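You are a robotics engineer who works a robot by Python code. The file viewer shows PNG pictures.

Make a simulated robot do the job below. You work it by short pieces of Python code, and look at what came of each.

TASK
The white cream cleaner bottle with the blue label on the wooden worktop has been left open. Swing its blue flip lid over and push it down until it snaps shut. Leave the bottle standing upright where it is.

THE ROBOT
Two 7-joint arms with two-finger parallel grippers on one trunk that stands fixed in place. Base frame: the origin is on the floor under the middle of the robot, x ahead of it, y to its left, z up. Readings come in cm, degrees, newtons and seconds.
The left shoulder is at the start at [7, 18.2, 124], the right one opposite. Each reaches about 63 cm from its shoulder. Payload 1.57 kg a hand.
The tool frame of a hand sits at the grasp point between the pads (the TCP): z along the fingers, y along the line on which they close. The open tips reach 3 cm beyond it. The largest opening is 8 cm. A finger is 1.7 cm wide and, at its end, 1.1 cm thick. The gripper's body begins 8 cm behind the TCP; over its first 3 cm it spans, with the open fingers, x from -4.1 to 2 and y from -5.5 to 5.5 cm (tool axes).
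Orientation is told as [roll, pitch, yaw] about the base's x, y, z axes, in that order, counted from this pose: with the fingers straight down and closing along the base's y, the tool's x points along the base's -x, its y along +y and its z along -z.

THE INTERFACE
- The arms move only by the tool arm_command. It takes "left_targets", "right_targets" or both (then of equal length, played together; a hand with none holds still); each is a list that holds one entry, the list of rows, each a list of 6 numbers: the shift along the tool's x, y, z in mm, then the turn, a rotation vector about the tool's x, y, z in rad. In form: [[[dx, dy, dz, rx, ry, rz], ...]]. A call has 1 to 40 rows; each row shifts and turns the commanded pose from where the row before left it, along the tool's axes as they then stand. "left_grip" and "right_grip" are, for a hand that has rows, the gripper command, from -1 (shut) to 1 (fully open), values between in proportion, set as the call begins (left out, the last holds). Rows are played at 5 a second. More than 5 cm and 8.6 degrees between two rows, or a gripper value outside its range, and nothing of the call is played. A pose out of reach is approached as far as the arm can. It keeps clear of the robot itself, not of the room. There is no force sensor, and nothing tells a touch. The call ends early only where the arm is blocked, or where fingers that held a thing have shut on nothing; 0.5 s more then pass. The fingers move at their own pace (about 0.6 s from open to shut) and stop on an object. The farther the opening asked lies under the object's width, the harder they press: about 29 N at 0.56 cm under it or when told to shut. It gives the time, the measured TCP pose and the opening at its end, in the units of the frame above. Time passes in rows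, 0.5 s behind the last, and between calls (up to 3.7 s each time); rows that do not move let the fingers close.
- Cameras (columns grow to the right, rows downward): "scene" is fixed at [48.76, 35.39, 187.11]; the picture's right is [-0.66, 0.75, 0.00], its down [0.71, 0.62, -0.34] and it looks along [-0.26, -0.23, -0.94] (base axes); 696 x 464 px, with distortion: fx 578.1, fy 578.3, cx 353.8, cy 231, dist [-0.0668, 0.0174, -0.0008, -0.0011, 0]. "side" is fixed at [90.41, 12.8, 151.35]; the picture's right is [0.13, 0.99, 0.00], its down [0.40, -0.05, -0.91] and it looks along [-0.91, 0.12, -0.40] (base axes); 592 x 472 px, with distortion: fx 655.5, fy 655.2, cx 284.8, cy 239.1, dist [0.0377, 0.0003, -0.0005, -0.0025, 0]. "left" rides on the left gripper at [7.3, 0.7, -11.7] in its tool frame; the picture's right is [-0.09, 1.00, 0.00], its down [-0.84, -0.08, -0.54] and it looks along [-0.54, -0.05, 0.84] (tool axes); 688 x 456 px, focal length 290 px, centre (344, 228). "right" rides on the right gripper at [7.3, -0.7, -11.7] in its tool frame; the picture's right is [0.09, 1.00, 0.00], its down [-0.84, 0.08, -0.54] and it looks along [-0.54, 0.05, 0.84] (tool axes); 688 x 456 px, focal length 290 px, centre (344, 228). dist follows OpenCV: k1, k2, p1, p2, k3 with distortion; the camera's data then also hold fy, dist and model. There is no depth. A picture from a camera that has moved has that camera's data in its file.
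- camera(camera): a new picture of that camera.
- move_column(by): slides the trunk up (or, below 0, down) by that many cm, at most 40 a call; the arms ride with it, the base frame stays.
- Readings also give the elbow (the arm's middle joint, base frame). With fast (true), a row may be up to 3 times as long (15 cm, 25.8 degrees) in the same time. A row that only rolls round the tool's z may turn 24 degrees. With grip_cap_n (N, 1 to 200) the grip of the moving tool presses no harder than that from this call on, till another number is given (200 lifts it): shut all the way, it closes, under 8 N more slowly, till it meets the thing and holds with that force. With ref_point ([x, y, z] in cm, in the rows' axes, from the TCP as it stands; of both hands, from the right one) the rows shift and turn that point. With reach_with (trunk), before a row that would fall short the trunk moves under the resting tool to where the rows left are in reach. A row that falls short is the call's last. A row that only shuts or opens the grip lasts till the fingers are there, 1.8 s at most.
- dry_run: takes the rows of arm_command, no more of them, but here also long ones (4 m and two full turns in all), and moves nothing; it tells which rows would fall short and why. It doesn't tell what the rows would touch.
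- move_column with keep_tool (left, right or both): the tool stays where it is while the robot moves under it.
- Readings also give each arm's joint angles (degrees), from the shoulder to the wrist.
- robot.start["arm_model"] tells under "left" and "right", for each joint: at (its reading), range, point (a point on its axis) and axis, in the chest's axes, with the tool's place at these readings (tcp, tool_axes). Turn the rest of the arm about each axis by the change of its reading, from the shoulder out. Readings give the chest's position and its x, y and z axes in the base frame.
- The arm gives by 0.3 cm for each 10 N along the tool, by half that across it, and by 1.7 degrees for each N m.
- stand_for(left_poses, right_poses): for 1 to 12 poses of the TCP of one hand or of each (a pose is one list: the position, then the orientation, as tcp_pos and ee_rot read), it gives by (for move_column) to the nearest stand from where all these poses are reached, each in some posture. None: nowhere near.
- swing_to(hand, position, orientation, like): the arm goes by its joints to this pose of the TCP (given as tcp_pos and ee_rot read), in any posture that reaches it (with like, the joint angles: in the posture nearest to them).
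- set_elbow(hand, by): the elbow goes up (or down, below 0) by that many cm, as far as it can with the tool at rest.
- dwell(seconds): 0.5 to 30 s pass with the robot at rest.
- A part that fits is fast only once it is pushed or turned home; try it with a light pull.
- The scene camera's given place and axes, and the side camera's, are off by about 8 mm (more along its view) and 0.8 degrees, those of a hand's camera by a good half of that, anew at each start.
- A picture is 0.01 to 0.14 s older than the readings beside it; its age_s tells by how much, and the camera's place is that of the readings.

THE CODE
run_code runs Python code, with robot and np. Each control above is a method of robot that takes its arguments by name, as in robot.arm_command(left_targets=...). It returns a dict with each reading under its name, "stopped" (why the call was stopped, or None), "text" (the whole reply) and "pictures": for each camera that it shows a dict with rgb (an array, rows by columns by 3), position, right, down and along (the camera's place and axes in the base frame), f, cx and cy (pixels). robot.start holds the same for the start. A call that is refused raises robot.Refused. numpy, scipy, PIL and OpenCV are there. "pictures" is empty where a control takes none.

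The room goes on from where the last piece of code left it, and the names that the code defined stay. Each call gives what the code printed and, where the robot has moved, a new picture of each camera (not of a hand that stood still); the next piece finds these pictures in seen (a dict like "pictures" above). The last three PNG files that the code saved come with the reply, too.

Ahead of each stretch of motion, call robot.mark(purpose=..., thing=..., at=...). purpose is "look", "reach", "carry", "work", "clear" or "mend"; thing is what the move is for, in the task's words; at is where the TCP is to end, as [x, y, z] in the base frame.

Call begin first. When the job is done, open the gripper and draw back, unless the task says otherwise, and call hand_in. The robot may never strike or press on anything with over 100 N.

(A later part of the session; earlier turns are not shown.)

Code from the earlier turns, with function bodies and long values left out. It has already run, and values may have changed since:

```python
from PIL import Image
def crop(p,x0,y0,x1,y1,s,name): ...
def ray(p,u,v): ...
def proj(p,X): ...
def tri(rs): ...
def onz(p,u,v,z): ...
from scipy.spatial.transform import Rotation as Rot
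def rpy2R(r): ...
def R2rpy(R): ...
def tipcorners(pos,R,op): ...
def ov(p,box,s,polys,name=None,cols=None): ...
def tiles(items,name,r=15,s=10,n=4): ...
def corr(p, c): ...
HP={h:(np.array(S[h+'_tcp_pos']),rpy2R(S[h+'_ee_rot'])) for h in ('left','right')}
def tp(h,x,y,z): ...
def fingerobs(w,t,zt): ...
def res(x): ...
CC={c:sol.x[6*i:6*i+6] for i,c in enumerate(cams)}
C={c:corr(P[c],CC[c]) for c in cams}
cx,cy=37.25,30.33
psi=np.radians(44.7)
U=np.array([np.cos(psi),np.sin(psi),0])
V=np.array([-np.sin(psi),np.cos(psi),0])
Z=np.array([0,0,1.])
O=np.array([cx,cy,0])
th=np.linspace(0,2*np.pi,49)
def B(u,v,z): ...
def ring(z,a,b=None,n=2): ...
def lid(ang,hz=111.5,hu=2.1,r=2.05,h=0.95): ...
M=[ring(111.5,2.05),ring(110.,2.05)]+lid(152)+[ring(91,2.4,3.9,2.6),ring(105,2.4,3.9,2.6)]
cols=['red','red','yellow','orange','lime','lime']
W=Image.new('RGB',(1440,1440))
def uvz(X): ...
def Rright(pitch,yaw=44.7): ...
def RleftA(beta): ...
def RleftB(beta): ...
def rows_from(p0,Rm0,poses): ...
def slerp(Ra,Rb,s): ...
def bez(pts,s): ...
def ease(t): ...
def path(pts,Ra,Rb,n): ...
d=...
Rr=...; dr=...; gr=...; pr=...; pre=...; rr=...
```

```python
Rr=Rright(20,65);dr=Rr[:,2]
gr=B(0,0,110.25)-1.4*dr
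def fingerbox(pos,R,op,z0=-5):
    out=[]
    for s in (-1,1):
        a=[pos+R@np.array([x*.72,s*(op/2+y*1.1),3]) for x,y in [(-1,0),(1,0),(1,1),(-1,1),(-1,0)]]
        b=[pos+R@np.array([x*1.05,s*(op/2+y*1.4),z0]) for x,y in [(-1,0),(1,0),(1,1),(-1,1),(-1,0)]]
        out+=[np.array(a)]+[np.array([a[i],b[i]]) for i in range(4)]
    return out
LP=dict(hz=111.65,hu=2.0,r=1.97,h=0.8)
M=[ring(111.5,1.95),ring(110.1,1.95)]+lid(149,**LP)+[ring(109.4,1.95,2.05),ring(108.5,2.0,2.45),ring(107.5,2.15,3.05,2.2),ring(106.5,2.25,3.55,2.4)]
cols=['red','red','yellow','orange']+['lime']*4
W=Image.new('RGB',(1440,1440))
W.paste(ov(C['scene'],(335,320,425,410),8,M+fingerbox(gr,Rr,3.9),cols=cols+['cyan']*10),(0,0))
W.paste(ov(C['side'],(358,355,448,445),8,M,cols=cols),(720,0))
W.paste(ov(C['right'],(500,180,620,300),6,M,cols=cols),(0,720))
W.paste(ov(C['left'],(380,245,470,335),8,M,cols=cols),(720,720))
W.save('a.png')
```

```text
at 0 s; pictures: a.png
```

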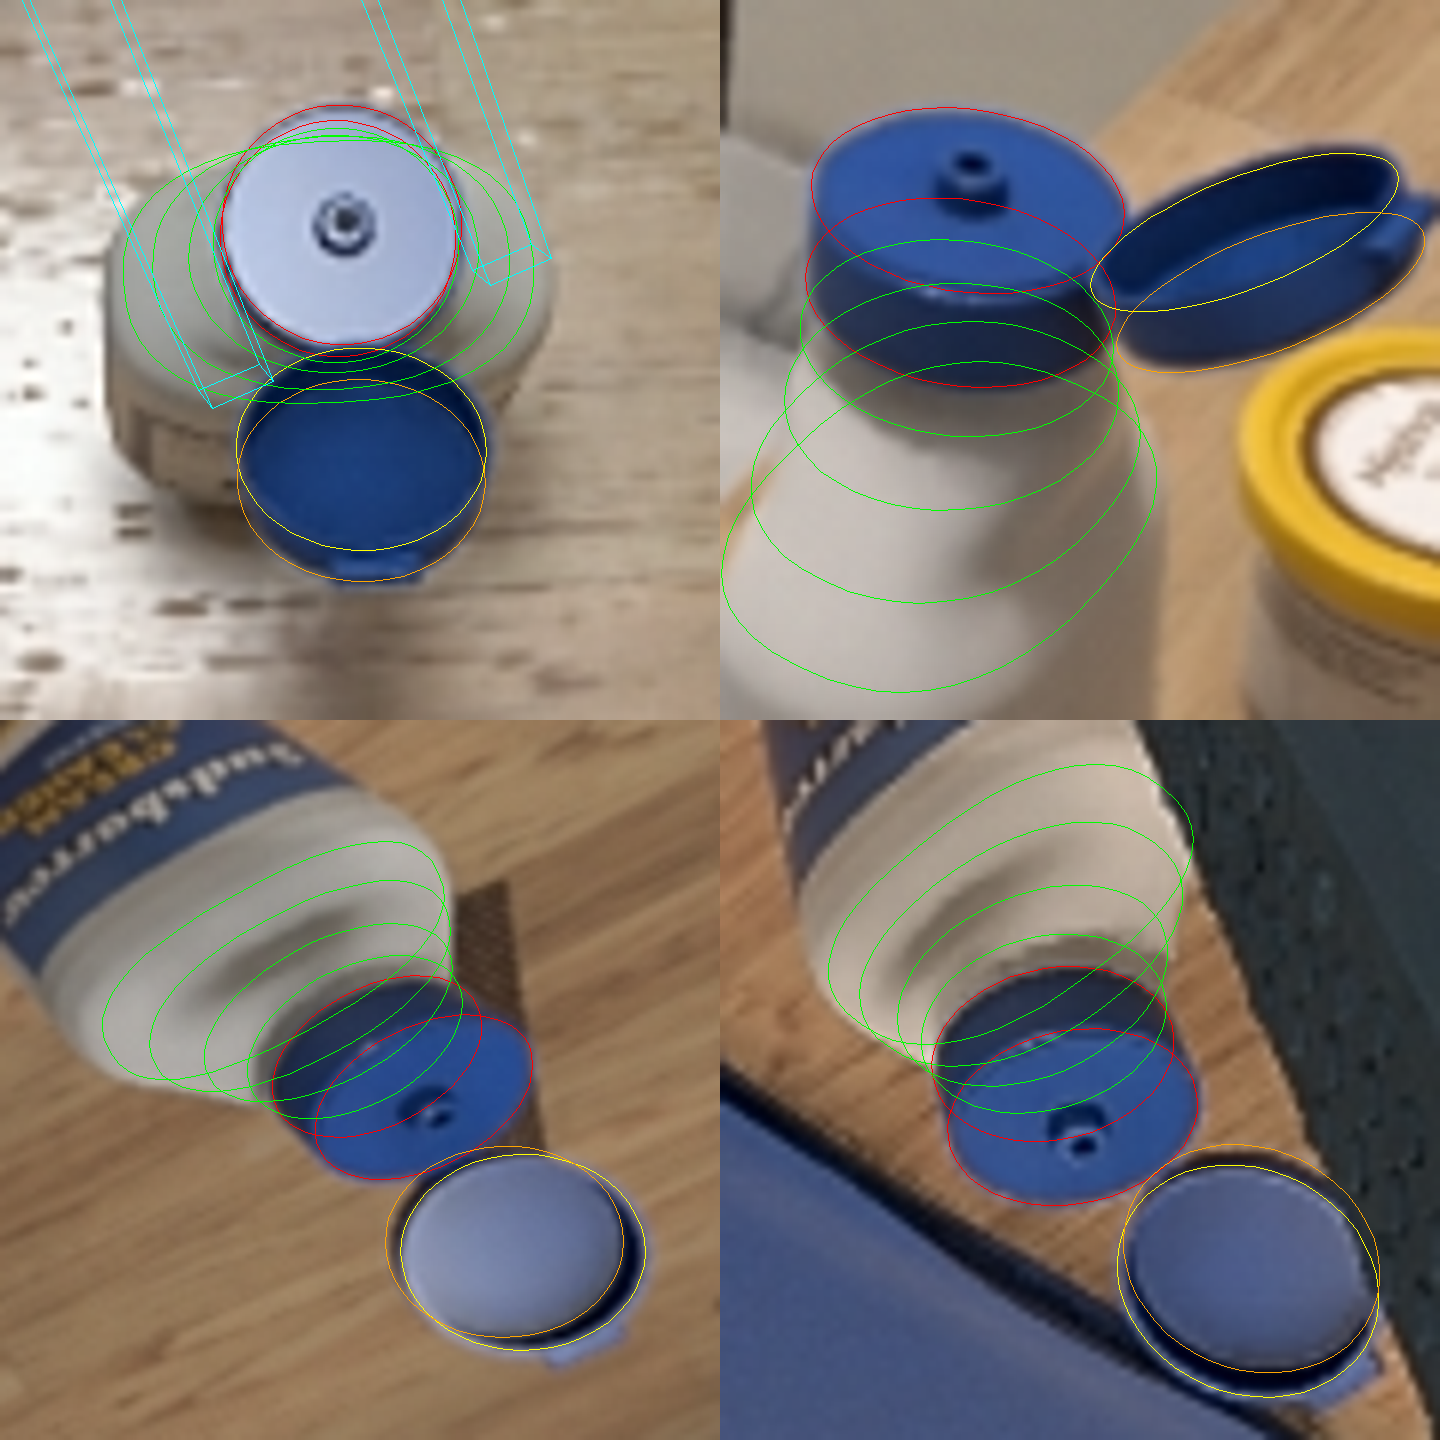

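```python
CMD={h:(HP[h][0].copy(),HP[h][1].copy()) for h in HP}
def go(h,poses,**kw):
    r=robot.arm_command(**{h+'_targets':[rows_from(*CMD[h],poses)]},**kw)
    CMD[h]=poses[-1]
    print(r['text']);print('stopped',r['stopped'],'| cmd',CMD[h][0],R2rpy(CMD[h][1]))
    return r
pre=gr-4*dr
pr=path([HP['right'][0],pre-7*dr+[1,0,0],pre],HP['right'][1],Rr,18)
d=robot.dry_run(right_targets=[rows_from(*HP['right'],pr+[(gr-2*dr,Rr),(gr+.5*dr,Rr)])]);print(d['text'])
if d['text'].startswith('every row'):
    robot.mark(purpose='reach',thing='cream cleaner bottle',at=[float(a) for a in gr])
    r1=go('right',pr)
```

```text
every row is in reach
time_s: 4.5
left_tcp_pos: [17.04, 22.09, 126.73]
left_ee_rot: [-0.1, 0.1, 0.1]
left_opening: 7.99
left_joint angles: [15.3, 126.5, 41.9, 115.9, -25.8, 113.1, -129.7]
left_elbow: [4.58, 35.07, 138.27]
right_tcp_pos: [35.1, 25.59, 112.18]
right_ee_rot: [1.0, -70.0, 64.1]
right_opening: 8.01
right_joint angles: [93.3, -10.4, -104.6, 91.3, -163.9, 34.4, -91.7]
right_elbow: [28.17, -12.21, 124.54]
right joints allow a turn about the tool's z of: [130.0, -80.0]
trunk travel left (down, up): [-87.7, 6.3]
chest position: [0.15, 0.18, 124.0]
chest axes: [[1.0, 0.0, -0.0016], [0.0, 1.0, -0.002], [0.0016, 0.002, 1.0]]
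stopped None | cmd [ 35.11  25.73 112.1 ] [ -0. -70.  65.]
at 4 s; pictures: scene, right, side
```

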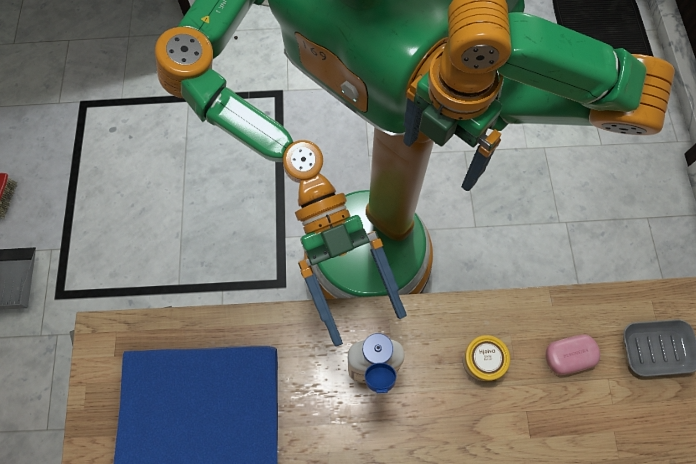

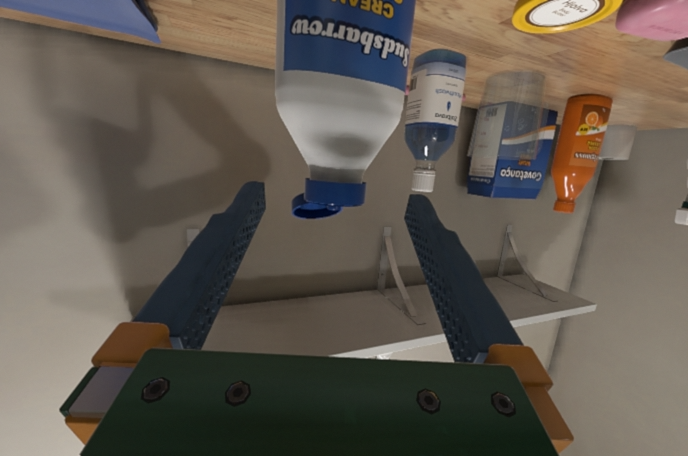

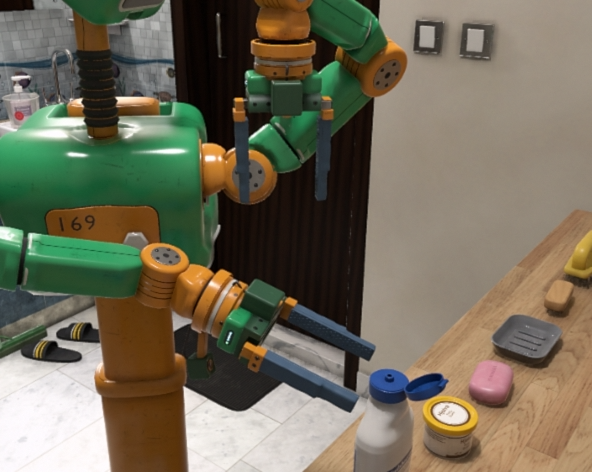

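```python
P1=dict(seen)
C1={c:corr(P1[c],CC[c]) for c in P1}
F=fingerbox(np.array(r1['right_tcp_pos']),rpy2R(r1['right_ee_rot']),8.)
ov(C1['right'],(240,100,440,240),7,M+F,'a.png',cols=cols+['cyan']*10)
ov(C1['scene'],(300,270,430,400),8,M[:4]+F,'b.png',cols=cols[:4]+['cyan']*10)
ov(C1['side'],(290,310,460,440),8,M[:4]+F,'c.png',cols=cols[:4]+['cyan']*10)
```

```text
at 4 s; pictures: a.png, b.png, c.png
```

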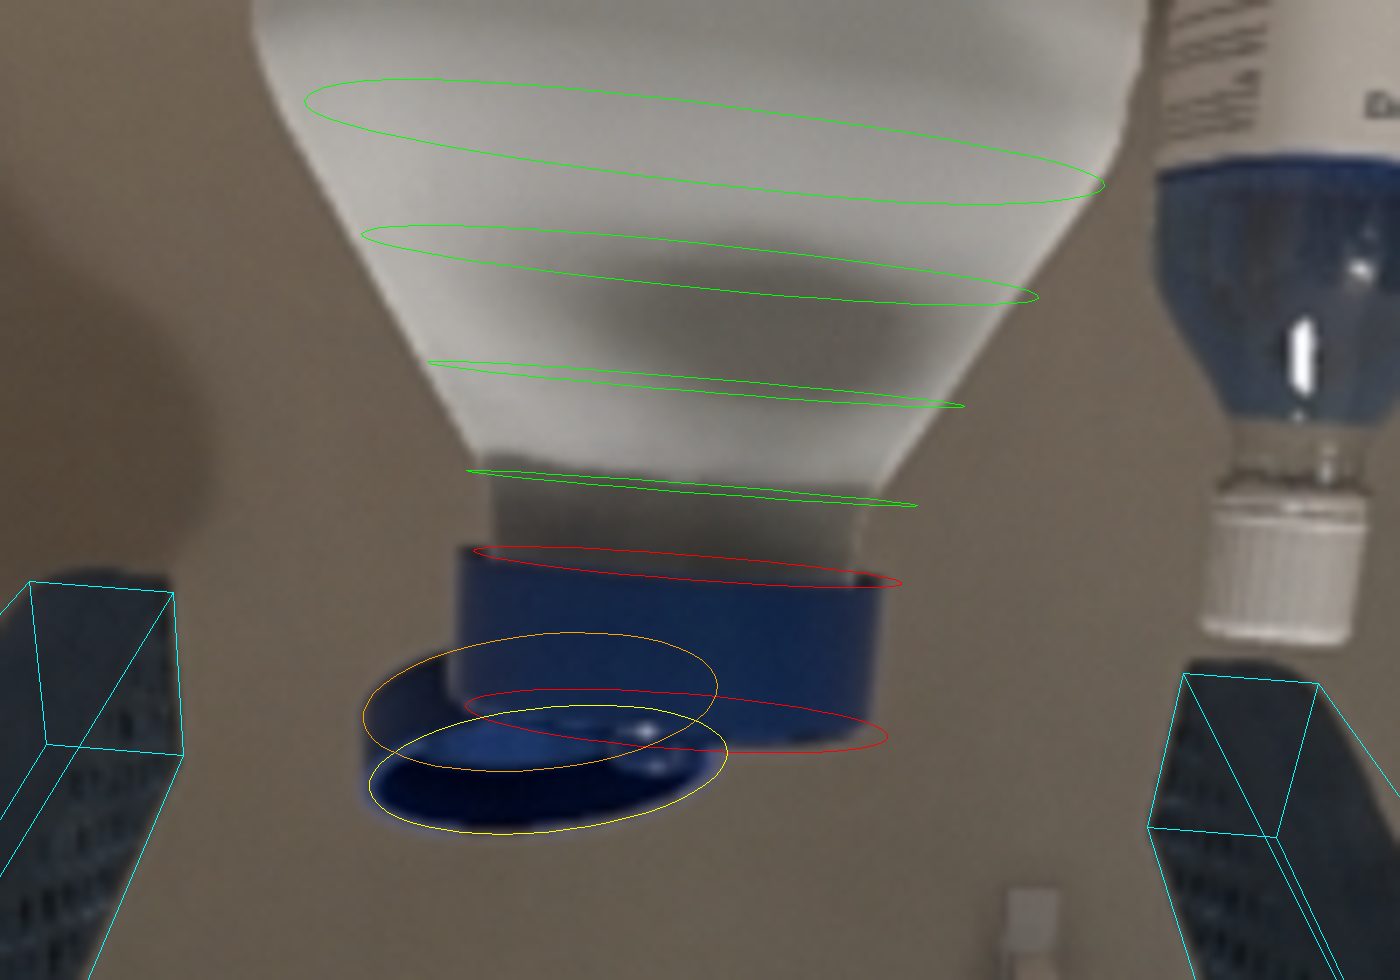

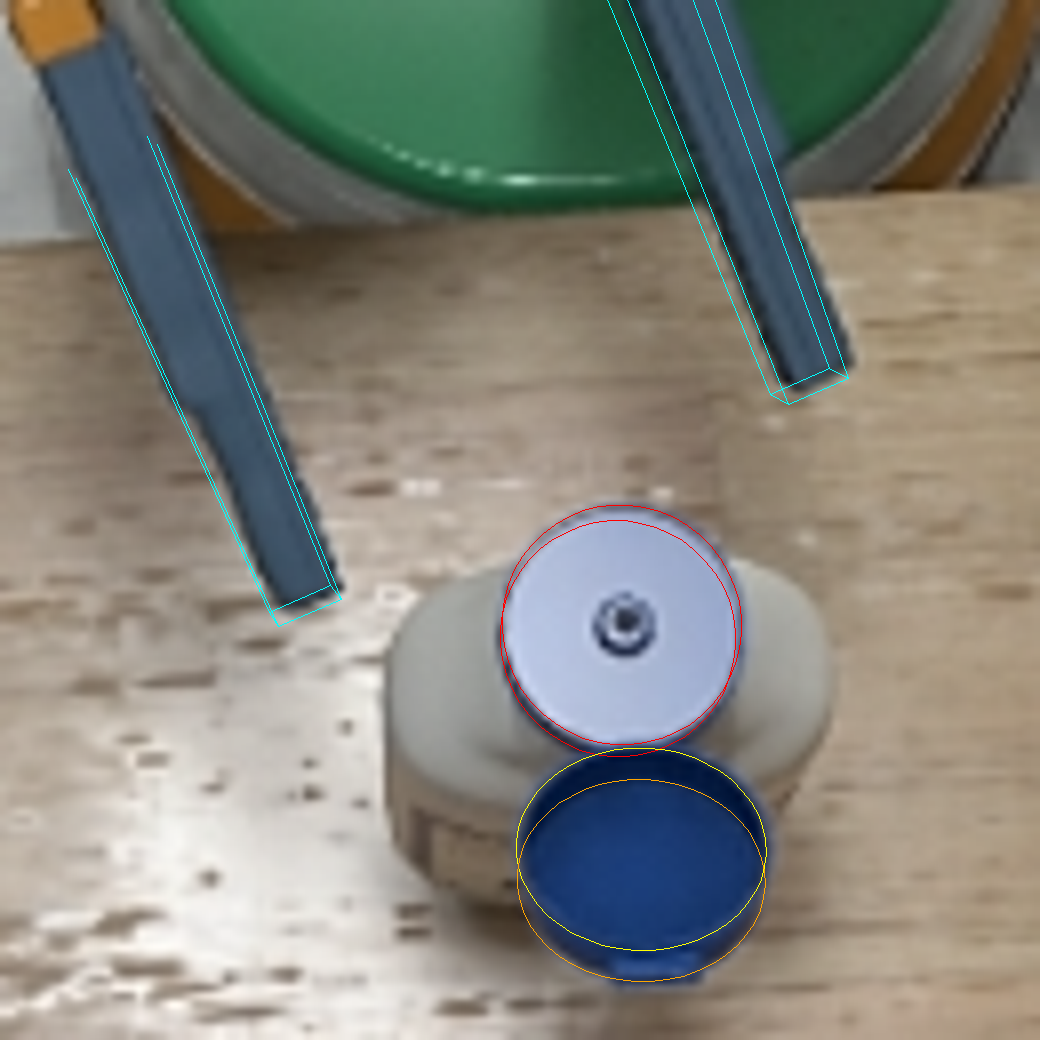

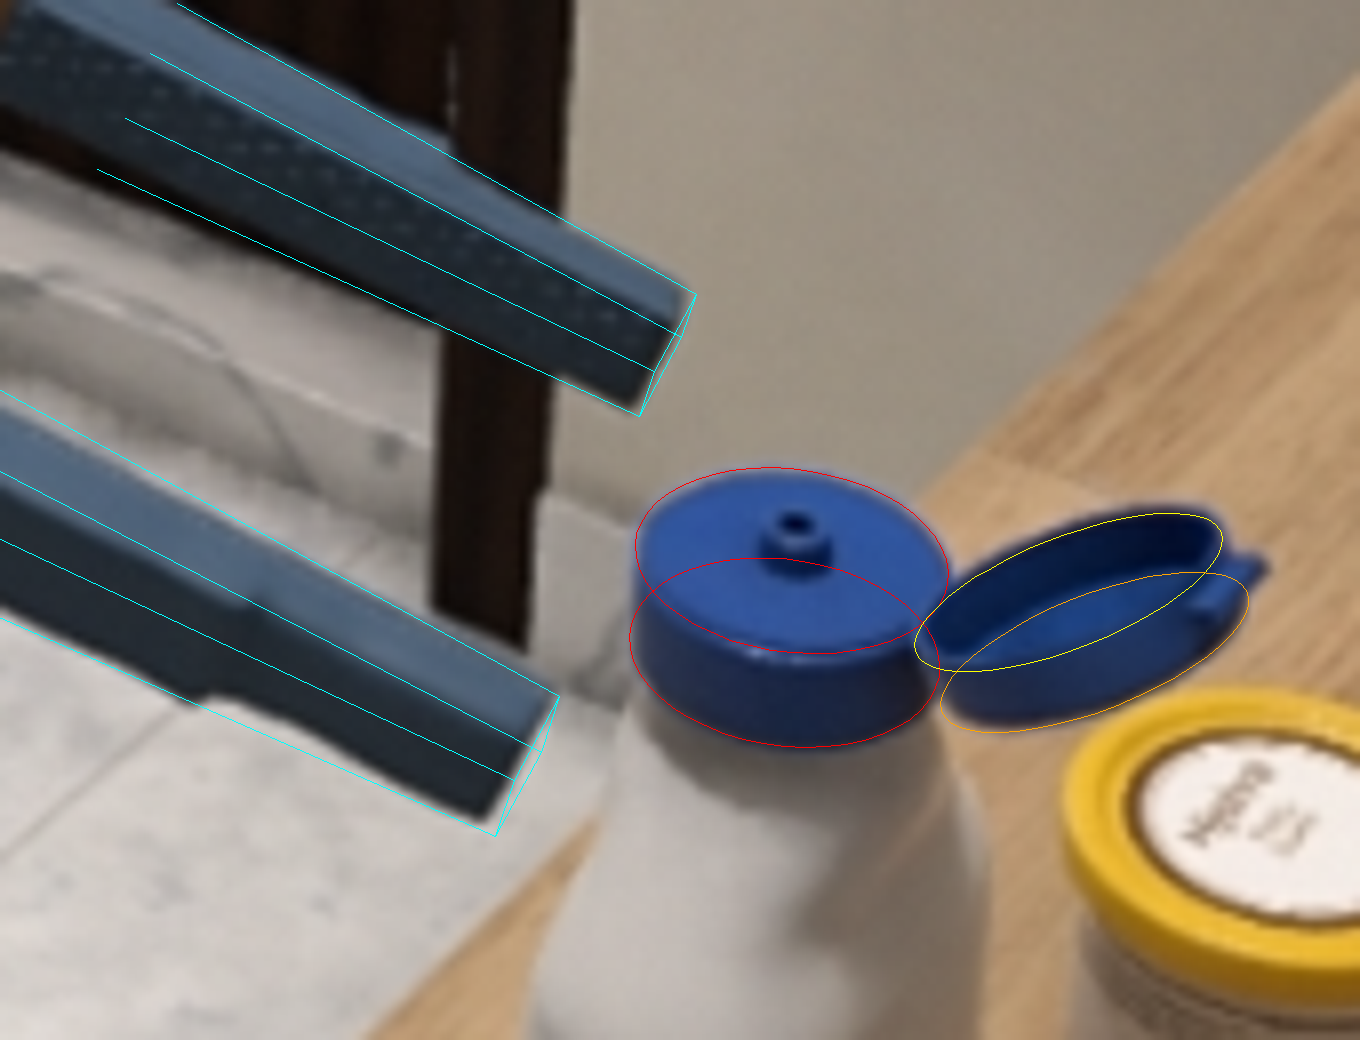

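```python
gr2=gr-0.11*Rr[:,1]+0.1*dr
ps=path([pre,gr2],Rr,Rr,5)
robot.mark(purpose='reach',thing='cream cleaner bottle',at=[float(a) for a in gr2])
r2=go('right',ps,right_grip=0.4)
e=Rr.T@(np.array(r2['right_tcp_pos'])-(gr-0.14*Rr[:,1]));print('err tool',e)
if r2['stopped'] is None and abs(e[1])<0.15 and abs(e[0])<0.25:
    r2=go('right',[CMD['right']],right_grip=-1,grip_cap_n=15)
```

```text
time_s: 5.8
left_tcp_pos: [17.02, 22.1, 126.74]
left_ee_rot: [-0.1, 0.1, 0.1]
left_opening: 7.99
left_joint angles: [15.3, 126.6, 41.9, 116.0, -25.8, 113.0, -129.6]
left_elbow: [4.76, 34.93, 137.81]
right_tcp_pos: [36.75, 29.06, 110.76]
right_ee_rot: [1.0, -69.9, 64.2]
right_opening: 5.56
right_joint angles: [84.5, -19.0, -100.6, 72.3, -157.9, 27.8, -107.0]
right_elbow: [26.67, -8.93, 121.76]
right joints allow a turn about the tool's z of: [80.0, -90.0]
trunk travel left (down, up): [-87.7, 6.3]
chest position: [0.28, 0.23, 123.95]
chest axes: [[1.0, 0.0, -0.0015], [0.0, 1.0, -0.0023], [0.0015, 0.0023, 1.0]]
stopped None | cmd [ 36.83  29.18 110.69] [  0. -70.  65.]
err tool [-0.01  0.06 -0.05]
time_s: 7.0
left_tcp_pos: [17.05, 22.08, 126.73]
left_ee_rot: [-0.1, 0.1, 0.1]
left_opening: 7.99
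left_joint angles: [15.4, 126.4, 41.8, 116.0, -25.8, 113.1, -129.6]
left_elbow: [5.0, 34.68, 137.98]
right_tcp_pos: [36.79, 29.09, 110.72]
right_ee_rot: [0.9, -70.0, 64.2]
right_opening: 3.92
right_joint angles: [84.3, -18.9, -100.5, 72.5, -158.4, 27.9, -106.8]
right_elbow: [26.94, -9.01, 121.66]
right joints allow a turn about the tool's z of: [80.0, -90.0]
trunk travel left (down, up): [-87.7, 6.3]
chest position: [0.23, 0.23, 123.93]
chest axes: [[1.0, -0.0001, -0.0018], [0.0001, 1.0, -0.0018], [0.0018, 0.0018, 1.0]]
stopped None | cmd [ 36.83  29.18 110.69] [  0. -70.  65.]
at 7 s; pictures: scene, right, side
```

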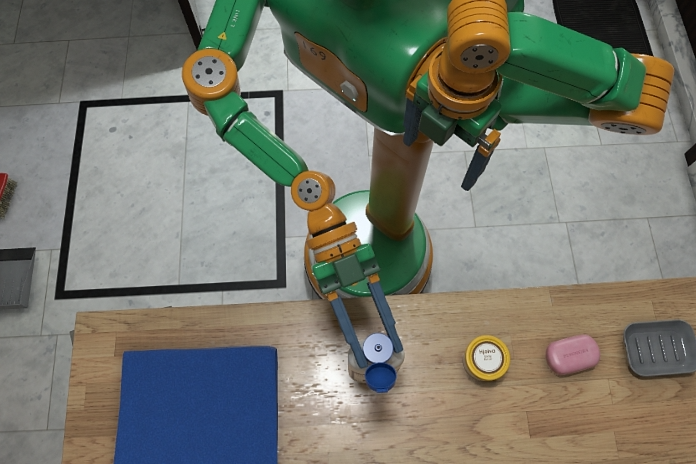

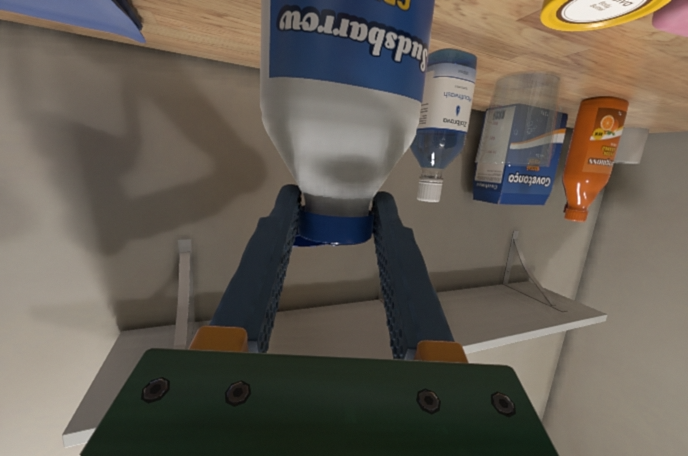

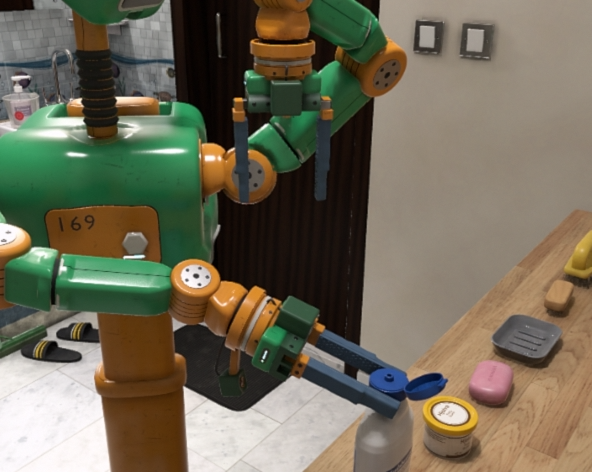

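```python
P2=dict(seen);C2={c:corr(P2[c],CC[c]) for c in P2}
O=np.array([37.33,30.33,0])
LP=dict(hz=111.65,hu=2.0,r=2.0,h=0.8)
M=[ring(111.5,1.96),ring(110.1,1.96)]+lid(149,**LP)
W=Image.new('RGB',(1440,720))
W.paste(ov(C2['scene'],(335,320,425,410),8,M,cols=cols),(0,0))
W.paste(ov(C2['side'],(358,350,448,440),8,M,cols=cols),(720,0));W.save('a.png')
def lidpts(ang):
    a=np.radians(ang);e=-U*np.cos(a)+Z*np.sin(a); n=Z*np.cos(a)+U*np.sin(a);H=B(2,0,111.65)
    L=[H+e*(2+r*np.cos(t))+V*r*np.sin(t)+n*k for t in np.linspace(0,2*np.pi,120) for r,k in [(2,0),(2,.8),(1.8,.8),(1.6,.8),(1.4,.8),(1.2,.8),(1,.8),(.8,.8),(.6,.8),(.4,.8),(.2,.8)]]
    L+=[H+e*4.35+V*v+n*.3 for v in np.linspace(-.75,.75,7)]
    return np.array(L)
LID={a:lidpts(a) for a in range(0,151)}
def sdf(X,pos,R,op=0):
    q=(X-pos)@R;b=np.clip(3-q[:,2],0,11)
    d=np.c_[abs(q[:,0])-(.72+.042*b),abs(abs(q[:,1])-op/2-(0 if op==0 else .6))-((1.05+.04*b) if op==0 else .6),q[:,2]-2.9]
    return np.linalg.norm(np.maximum(d,0),axis=1)+np.minimum(d.max(1),0)
def LPose(u,v,z,b):
    R=RleftA(b);return (B(u,v,z)-2.9*R[:,2],R)
keys=[(5.9,0,109.5,40),(5.9,0,110.1,40),(5.8,0,110.9,41),(5.55,0,111.7,43),(5.2,0,112.5,46),(4.75,0,113.3,50),(4.2,0,114.0,54),(3.6,0,114.6,59),(2.95,0,114.9,64),(2.3,0,114.95,69),(1.65,0,114.85,74),(1.05,0,114.6,79),(.5,0,114.25,84),(.05,0,113.85,88),(-.25,0,113.5,90)]
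ang=149
RF=np.vstack([np.linspace(f[0],f[1],40) for f in fingerbox(np.array(r2['right_tcp_pos']),rpy2R(r2['right_ee_rot']),3.92,-8)])
for k in keys:
    p=LPose(*k)
    while ang>0 and sdf(LID[ang],*p).min()<0: ang-=1
    s=sdf(LID[ang],*p);c=uvz(LID[ang][s.argmin()])
    print(k,'lid',ang,'gap %.2f'%s.min(),'contact',c,'lever %.1f'%np.hypot(c[0]-2,c[2]-111.65),'to right fingers %.1f'%sdf(RF,*p).min())
sweep=[LPose(*k) for k in keys[1:]]
q0,Rl=LPose(*keys[0]);dl=Rl[:,2]
n=22
pl=[(bez([CMD['left'][0],B(0,15,125),q0-9*dl+1.5*U,q0],ease(i/n)),slerp(CMD['left'][1],Rl,ease(min(1,i/(n-4))))) for i in range(1,n+1)]
for p in pl[10:]: print(uvz(p[0]+2.9*p[1][:,2]),'%.1f %.1f'%(sdf(LID[149],*p).min(),sdf(RF,*p).min()))
rows=np.array(rows_from(*CMD['left'],pl+sweep+[LPose(-.55,0,112.4,90),LPose(-.55,0,111.2,90)]))
print(np.linalg.norm(rows[:,:3],axis=1).max(),np.degrees(np.linalg.norm(rows[:,3:],axis=1).max()))
print(robot.dry_run(left_targets=[rows.tolist()])['text'])
# neighbours
print('mouthwash cap',uvz(tri([ray(C1['right'],423,191),ray(C2['right'],429,200)])[0]))
for nm,(u,v) in dict(mouth=(440,52),glass=(517,72),orange=(590,96)).items(): print(nm,uvz(onz(C1['right'],u,v,91.3)))
```

```text
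(5.9, 0, 109.5, 40) lid 149 gap 0.07 contact [  5.05   1.69 112.55] lever 3.2 to right fingers 2.9
(5.9, 0, 110.1, 40) lid 143 gap 0.01 contact [  5.07   1.56 112.97] lever 3.3 to right fingers 3.0
(5.8, 0, 110.9, 41) lid 133 gap 0.02 contact [  4.96   1.35 113.65] lever 3.6 to right fingers 3.1
(5.55, 0, 111.7, 43) lid 124 gap 0.00 contact [  4.72   1.1  114.25] lever 3.8 to right fingers 3.1
(5.2, 0, 112.5, 46) lid 115 gap 0.03 contact [  4.36   0.72 114.81] lever 3.9 to right fingers 3.3
(4.75, 0, 113.3, 50) lid 107 gap 0.03 contact [  3.93   0.21 115.23] lever 4.1 to right fingers 3.5
(4.2, 0, 114.0, 54) lid 99 gap 0.01 contact [  3.41   0.21 115.46] lever 4.1 to right fingers 3.9
(3.6, 0, 114.6, 59) lid 90 gap 0.03 contact [  2.8    1.01 115.38] lever 3.8 to right fingers 4.3
(2.95, 0, 114.9, 64) lid 78 gap 0.01 contact [  2.21   0.94 114.5 ] lever 2.9 to right fingers 4.4
(2.3, 0, 114.95, 69) lid 66 gap 0.03 contact [  1.56   0.81 114.61] lever 3.0 to right fingers 4.2
(1.65, 0, 114.85, 74) lid 55 gap 0.01 contact [  0.91   0.94 114.59] lever 3.1 to right fingers 3.9
(1.05, 0, 114.6, 79) lid 45 gap 0.00 contact [  0.32   0.77 114.46] lever 3.3 to right fingers 3.5
(0.5, 0, 114.25, 84) lid 34 gap 0.02 contact [ -0.24   1.01 114.12] lever 3.3 to right fingers 3.0
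(0.05, 0, 113.85, 88) lid 25 gap 0.04 contact [ -0.69   0.88 113.79] lever 3.4 to right fingers 2.6
(-0.25, 0, 113.5, 90) lid 18 gap 0.04 contact [ -0.98  -0.07 113.46] lever 3.5 to right fingers 2.2
[  0.76   8.78 118.16] 8.8 9.3
[  2.35   7.91 117.06] 7.1 8.1
[  3.64   6.92 115.94] 5.5 7.0
[  4.62   5.84 114.83] 4.1 6.0
[  5.33   4.74 113.76] 2.6 5.3
[  5.77   3.66 112.76] 1.4 4.9
[  6.01   2.65 111.85] 0.4 4.5
[  6.09   1.77 111.05] 0.3 4.2
[  6.06   1.04 110.4 ] 0.2 3.6
[  5.99   0.48 109.91] 0.1 3.2
[  5.93   0.12 109.6 ] 0.1 3.0
[  5.9  -0.  109.5] 0.1 2.9
26.555006420453992 5.4764040071159386
every row is in reach
mouthwash cap [ 31.34  31.3  113.24]
mouth [22.75 24.26 91.3 ]
glass [22.22 40.61 91.3 ]
orange [23.6 64.6 91.3]
at 7 s; pictures: scene, side, a.png
```

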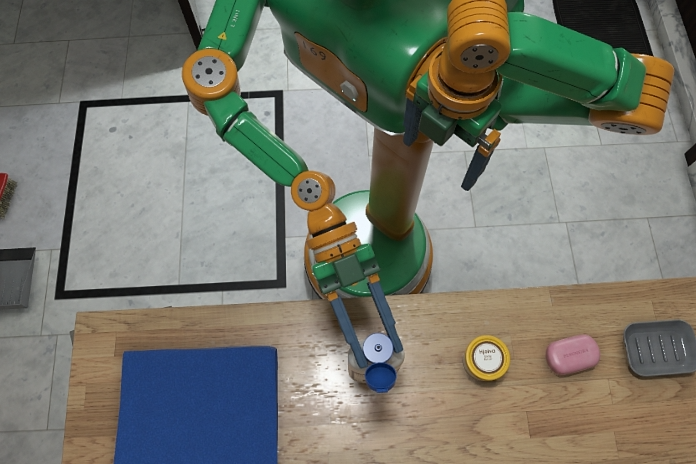

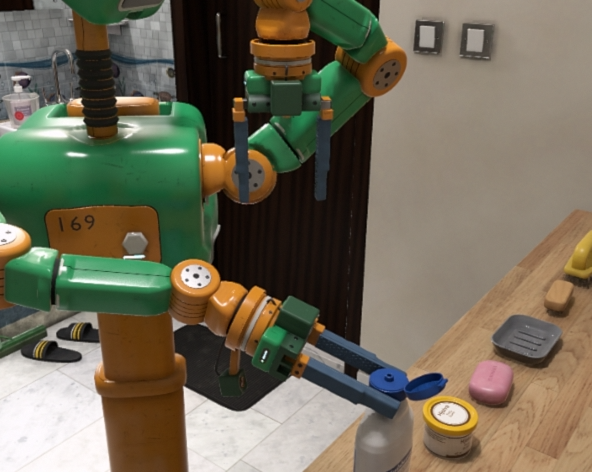

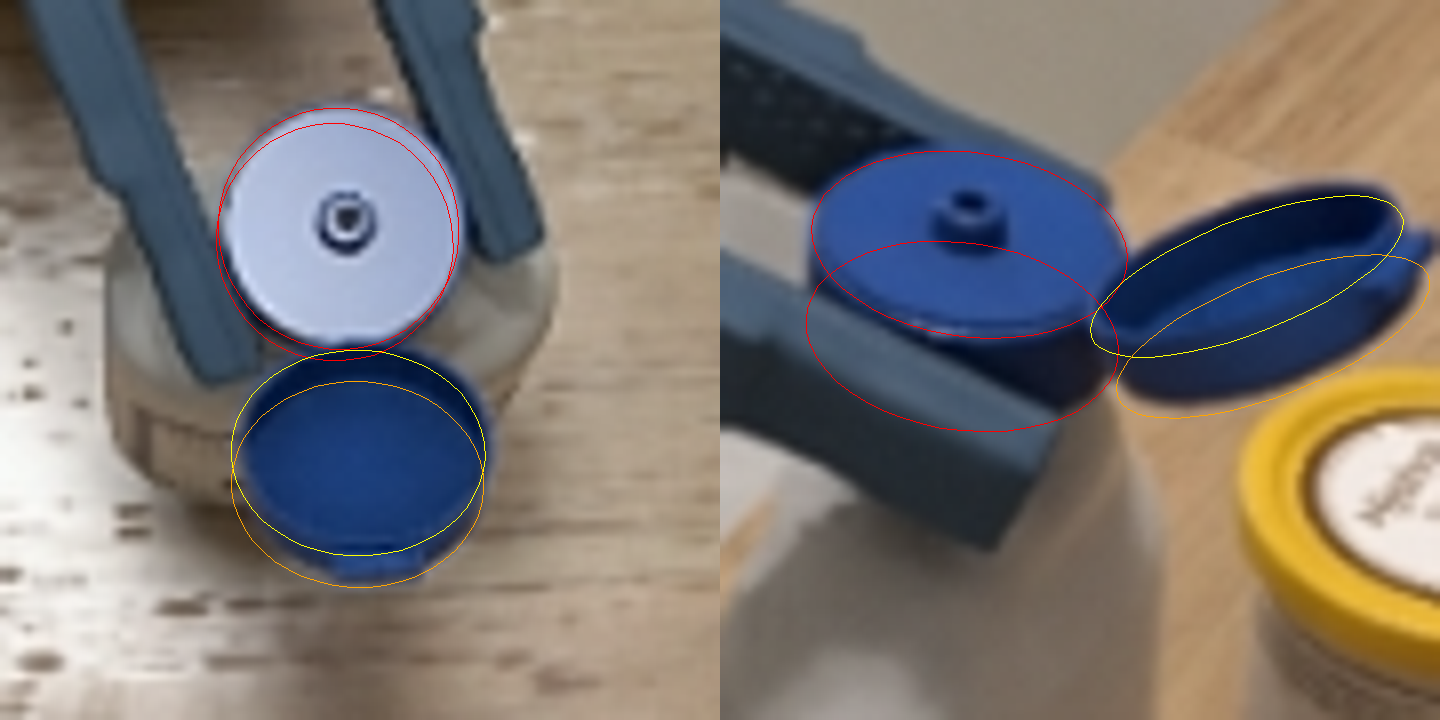

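```python
O=np.array([37.28,30.33,0]);LID={a:lidpts(a) for a in range(0,151)}
q0,Rl=LPose(5.9,0,109.0,40);dl=Rl[:,2]
n=20
pl=[(bez([CMD['left'][0],B(0,15,124),q0+7*V+3*Z+1.8*U,q0],ease(i/n)),slerp(CMD['left'][1],Rl,ease(min(1,i/(n-3))))) for i in range(1,n+1)]
print([(round(sdf(LID[149],*p).min(),1),round(sdf(RF,*p).min(),1)) for p in pl[8:]])
d=robot.dry_run(left_targets=[rows_from(*CMD['left'],pl+sweep+[LPose(-.55,0,111.2,90)])]);print(d['text'])
if d['text'].startswith('every row'):
    robot.mark(purpose='reach',thing='blue flip lid',at=[float(a) for a in q0])
    r3=go('left',pl,left_grip=-1)
```

```text
[(np.float64(9.8), np.float64(9.2)), (np.float64(7.7), np.float64(8.0)), (np.float64(5.8), np.float64(6.6)), (np.float64(4.3), np.float64(5.5)), (np.float64(3.0), np.float64(4.8)), (np.float64(1.8), np.float64(4.6)), (np.float64(1.1), np.float64(4.4)), (np.float64(1.0), np.float64(4.2)), (np.float64(0.8), np.float64(3.6)), (np.float64(0.6), np.float64(3.2)), (np.float64(0.4), np.float64(3.0)), (np.float64(0.3), np.float64(3.0))]
every row is in reach
time_s: 11.5
left_tcp_pos: [40.01, 36.02, 110.97]
left_ee_rot: [-49.9, -0.2, 44.6]
left_opening: 0.0
left_joint angles: [14.9, 84.4, -5.7, 74.8, -53.9, 72.6, -154.4]
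left_elbow: [9.97, 39.8, 122.16]
right_tcp_pos: [36.81, 29.1, 110.72]
right_ee_rot: [1.1, -69.8, 64.1]
right_opening: 3.92
right_joint angles: [84.5, -18.8, -100.4, 72.8, -158.3, 28.1, -106.8]
right_elbow: [26.77, -9.43, 121.5]
left joints allow a turn about the tool's z of: [20.0, -330.0]
trunk travel left (down, up): [-87.7, 6.3]
chest position: [0.17, 0.34, 123.96]
chest axes: [[1.0, 0.0, -0.0021], [0.0, 1.0, -0.0024], [0.0021, 0.0024, 1.0]]
stopped None | cmd [ 39.91  36.06 110.86] [-50.    0.   44.7]
at 11 s; pictures: scene, left, side
```

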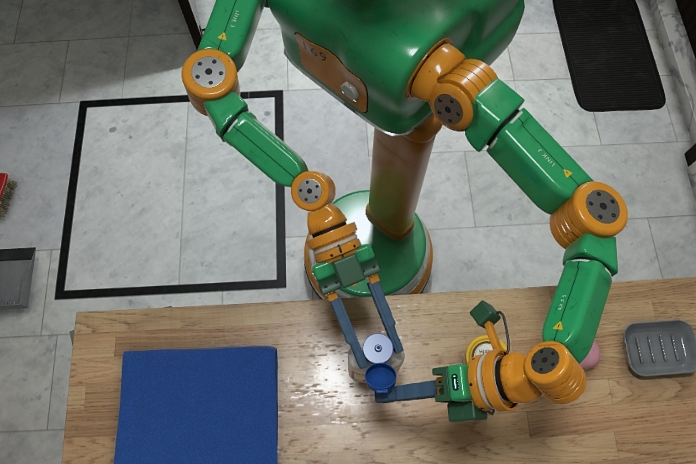

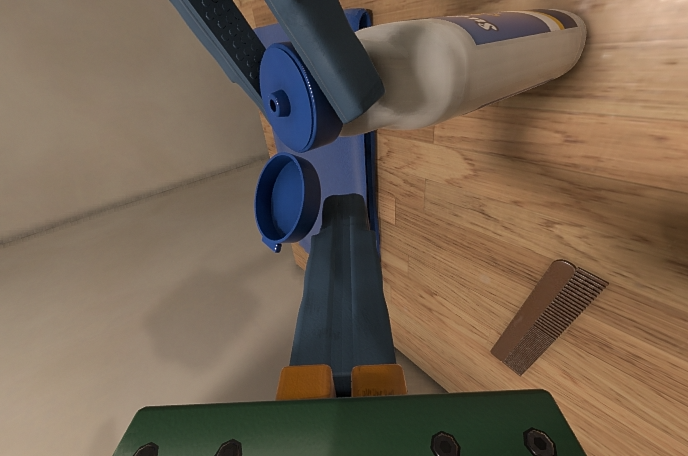

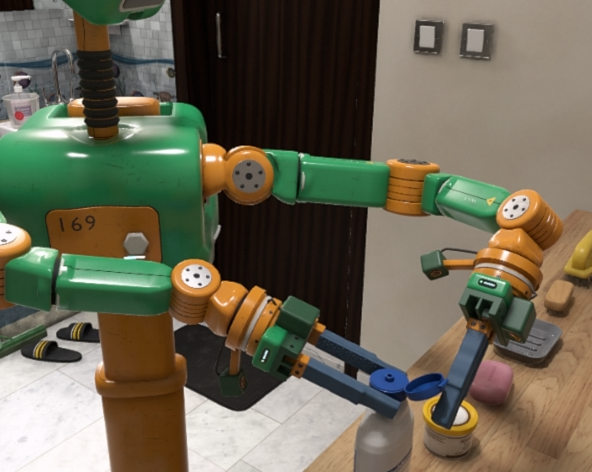

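```python
P3=dict(seen);C3={c:corr(P3[c],CC[c]) for c in P3}
F=fingerbox(np.array(r3['left_tcp_pos']),rpy2R(r3['left_ee_rot']),0)
M=[ring(111.5,1.96),ring(110.1,1.96)]+lid(149,**LP)
cl=cols[:4]+['cyan']*10
ov(C3['left'],(220,20,420,280),5,M+F,'a.png',cols=cl)
W=Image.new('RGB',(1440,720))
W.paste(ov(C3['scene'],(335,320,425,410),8,M+F,cols=cl),(0,0))
W.paste(ov(C3['side'],(358,330,478,450),6,M+F,cols=cl),(720,0));W.save('b.png')
```

```text
at 11 s; pictures: a.png, b.png
```

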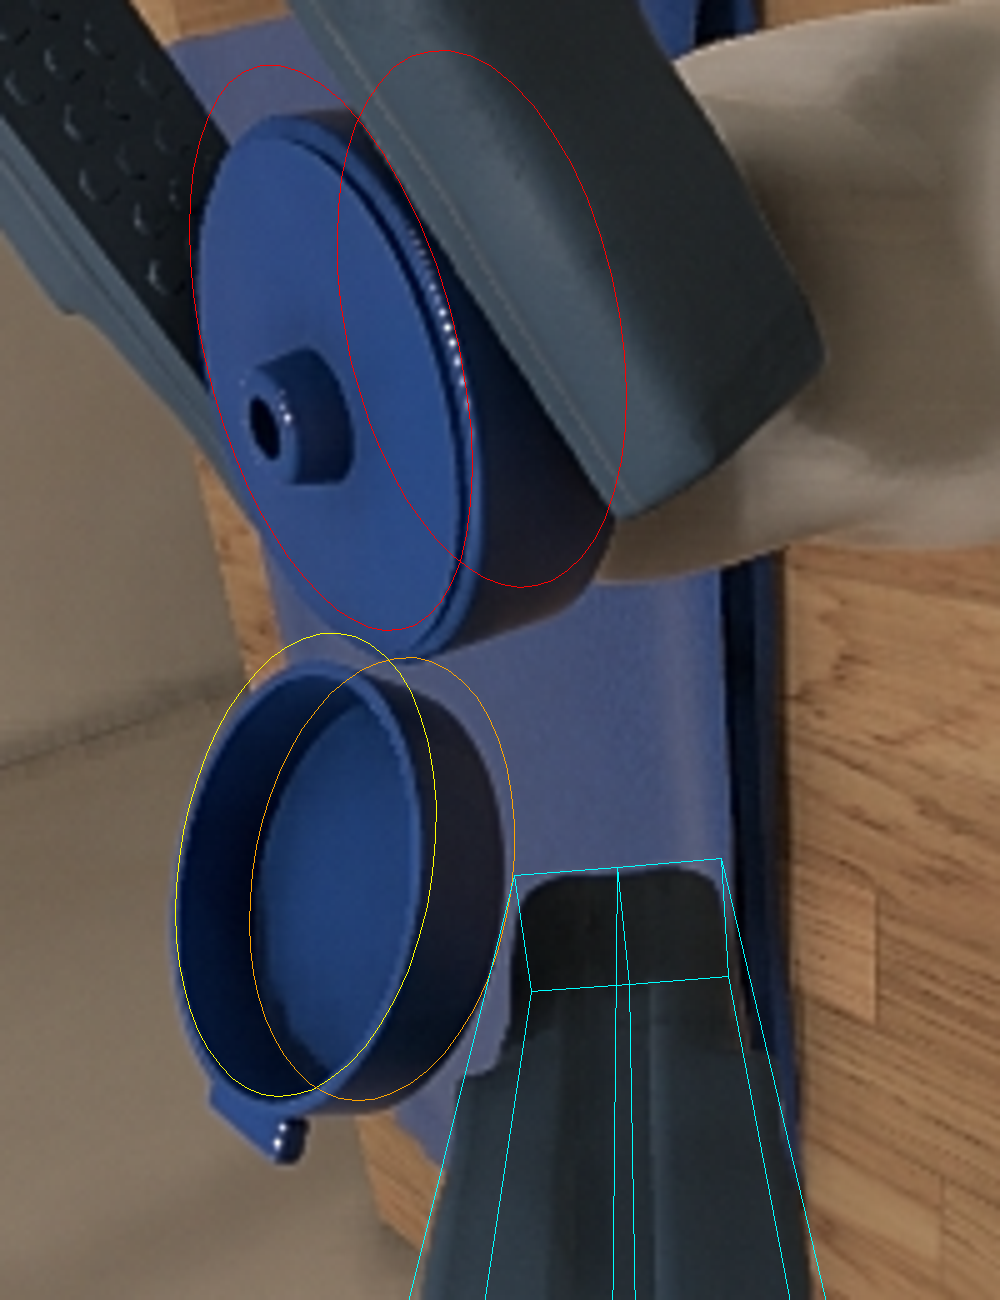

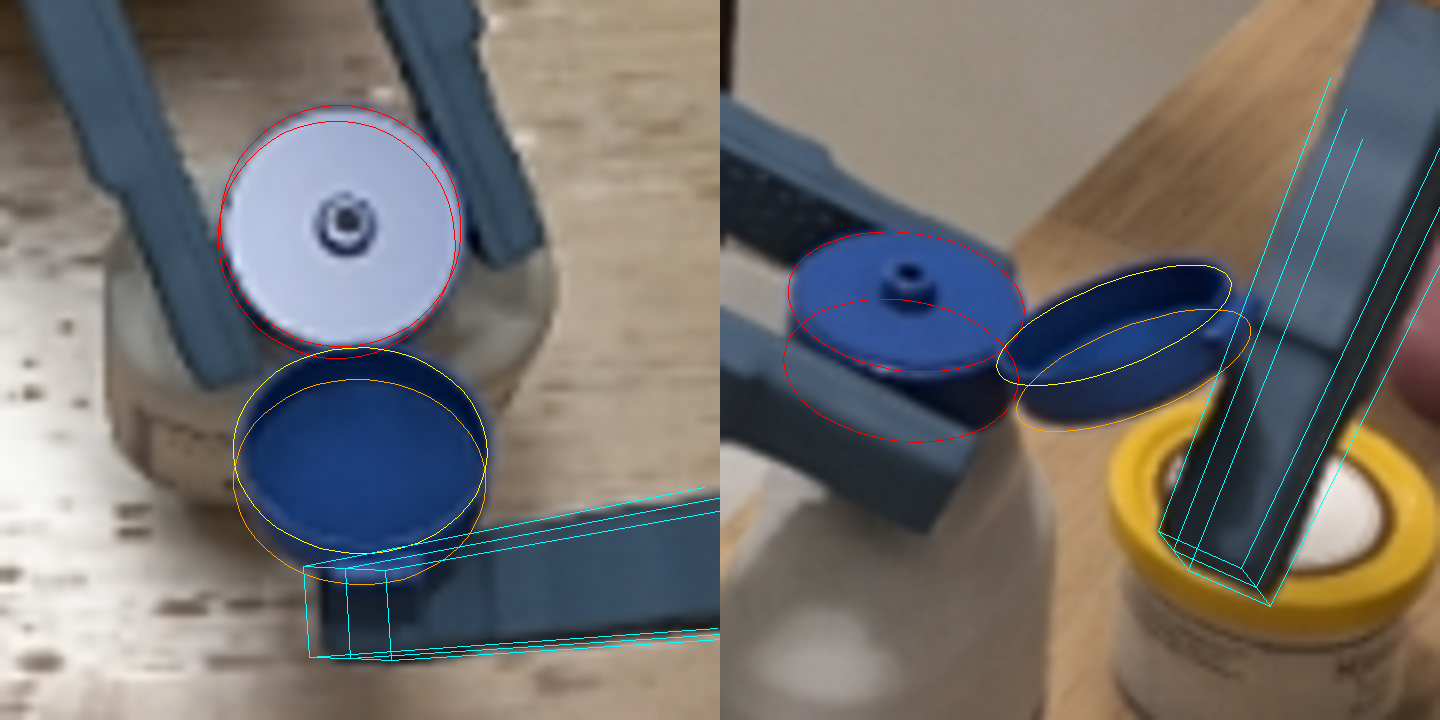

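```python
keys=[(5.87,0,109.4,40),(5.8,0,110.1,40),(5.62,0,110.9,41),(5.33,0,111.7,43),(4.98,0,112.5,46),(4.57,0,113.3,50),(4.1,0,114.0,54),(3.55,0,114.6,59),(2.93,0,114.9,64),(2.3,0,114.95,69),(1.65,0,114.85,74),(1.05,0,114.6,79),(.5,0,114.25,84),(.05,0,113.85,88),(-.25,0,113.5,90)]
sweep=[LPose(*k) for k in keys]
d=robot.dry_run(left_targets=[rows_from(*CMD['left'],sweep+[LPose(-.55,0,111.2,90)])]);print(d['text'])
if d['text'].startswith('every row'):
    robot.mark(purpose='work',thing='blue flip lid',at=[float(a) for a in sweep[-1][0]])
    r4=go('left',sweep)
    pr4=robot.camera(camera='right')['pictures']['right']
    Image.fromarray(pr4['rgb']).crop((250,160,420,330)).resize((1020,1020),Image.BICUBIC).rotate(180).save('a.png')
```

```text
every row is in reach
time_s: 15.4
left_tcp_pos: [36.98, 30.03, 116.38]
left_ee_rot: [0.1, -0.3, 44.7]
left_opening: 0.0
left_joint angles: [109.9, 58.4, -82.5, 82.4, -82.7, 115.3, -109.2]
left_elbow: [19.27, 35.81, 128.58]
right_tcp_pos: [36.82, 29.12, 110.72]
right_ee_rot: [0.8, -70.1, 64.2]
right_opening: 3.92
right_joint angles: [85.2, -19.1, -101.2, 72.8, -158.9, 27.9, -105.1]
right_elbow: [26.99, -9.03, 121.58]
left joints allow a turn about the tool's z of: [50.0, -280.0]
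trunk travel left (down, up): [-87.7, 6.3]
chest position: [0.15, 0.19, 123.94]
chest axes: [[1.0, 0.0, -0.0025], [0.0, 1.0, -0.0019], [0.0025, 0.0019, 1.0]]
stopped None | cmd [ 37.1   30.15 116.4 ] [ 0.   0.  44.7]
at 15 s; pictures: scene, left, side, a.png
```

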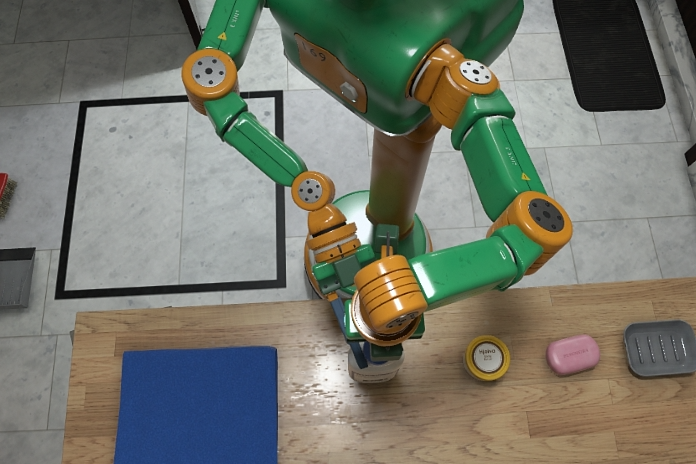

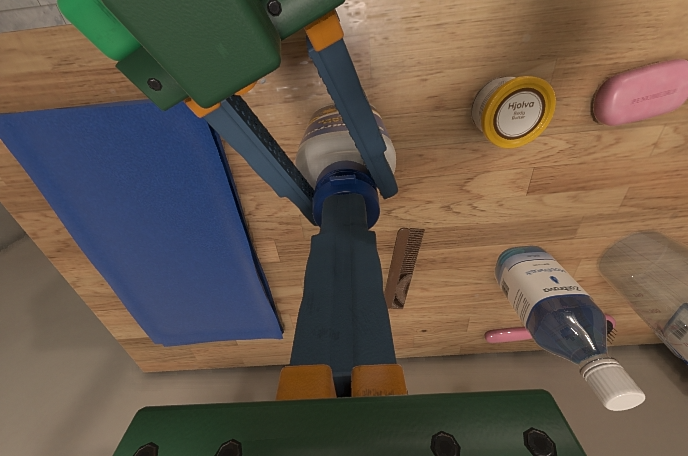

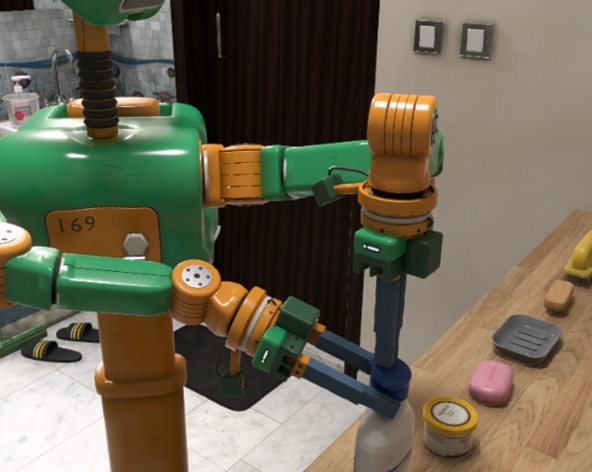

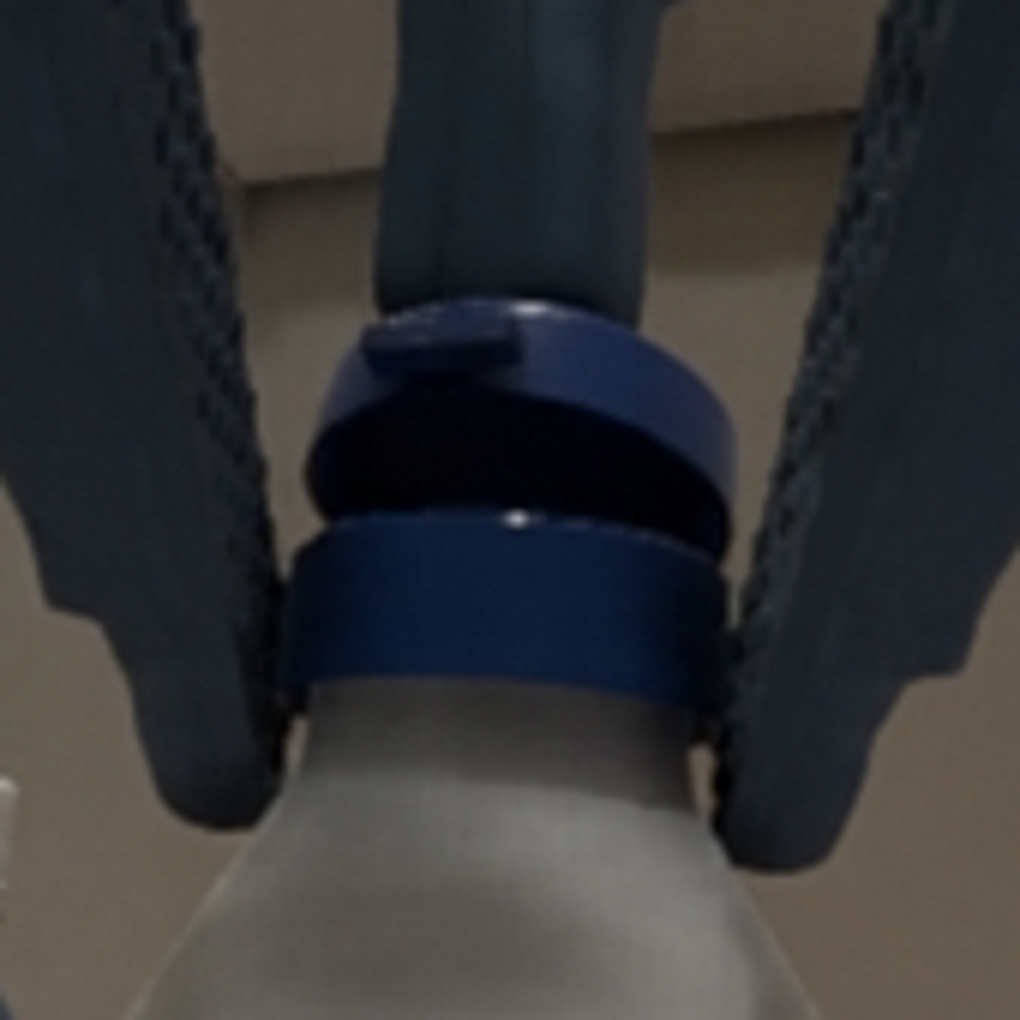

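```python
press=[LPose(*k) for k in [(-.33,0,113.2,90),(-.4,0,112.85,90),(-.43,0,112.55,90),(-.45,0,112.3,90),(-.45,0,112.05,90),(-.45,0,111.85,90),(-.45,0,111.7,90)]]
robot.mark(purpose='work',thing='blue flip lid',at=[float(a) for a in press[-1][0]])
r5=go('left',press)
def rshot(name):
    p=robot.camera(camera='right')['pictures']['right']
    a=(255*(p['rgb']/255.)**.6).astype(np.uint8)
    Image.fromarray(a).crop((275,180,395,300)).resize((1080,1080),Image.BICUBIC).rotate(180).save(name);return p
pr5=rshot('a.png')
```

```text
time_s: 17.1
left_tcp_pos: [36.8, 29.57, 115.51]
left_ee_rot: [-0.2, -0.3, 44.7]
left_opening: 0.0
left_joint angles: [113.4, 59.8, -90.9, 84.5, -80.1, 110.0, -109.1]
left_elbow: [18.84, 35.96, 129.23]
right_tcp_pos: [36.68, 29.0, 110.82]
right_ee_rot: [0.5, -70.2, 64.6]
right_opening: 3.92
right_joint angles: [84.8, -19.4, -101.5, 71.6, -159.0, 27.1, -105.3]
right_elbow: [26.76, -9.16, 121.8]
left joints allow a turn about the tool's z of: [60.0, -280.0]
trunk travel left (down, up): [-87.7, 6.3]
chest position: [-0.09, 0.02, 124.05]
chest axes: [[1.0, 0.0, 0.0002], [0.0, 1.0, -0.0001], [-0.0002, 0.0001, 1.0]]
stopped None | cmd [ 36.96  30.01 114.6 ] [ 0.   0.  44.7]
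at 17 s; pictures: scene, left, side, a.png
```

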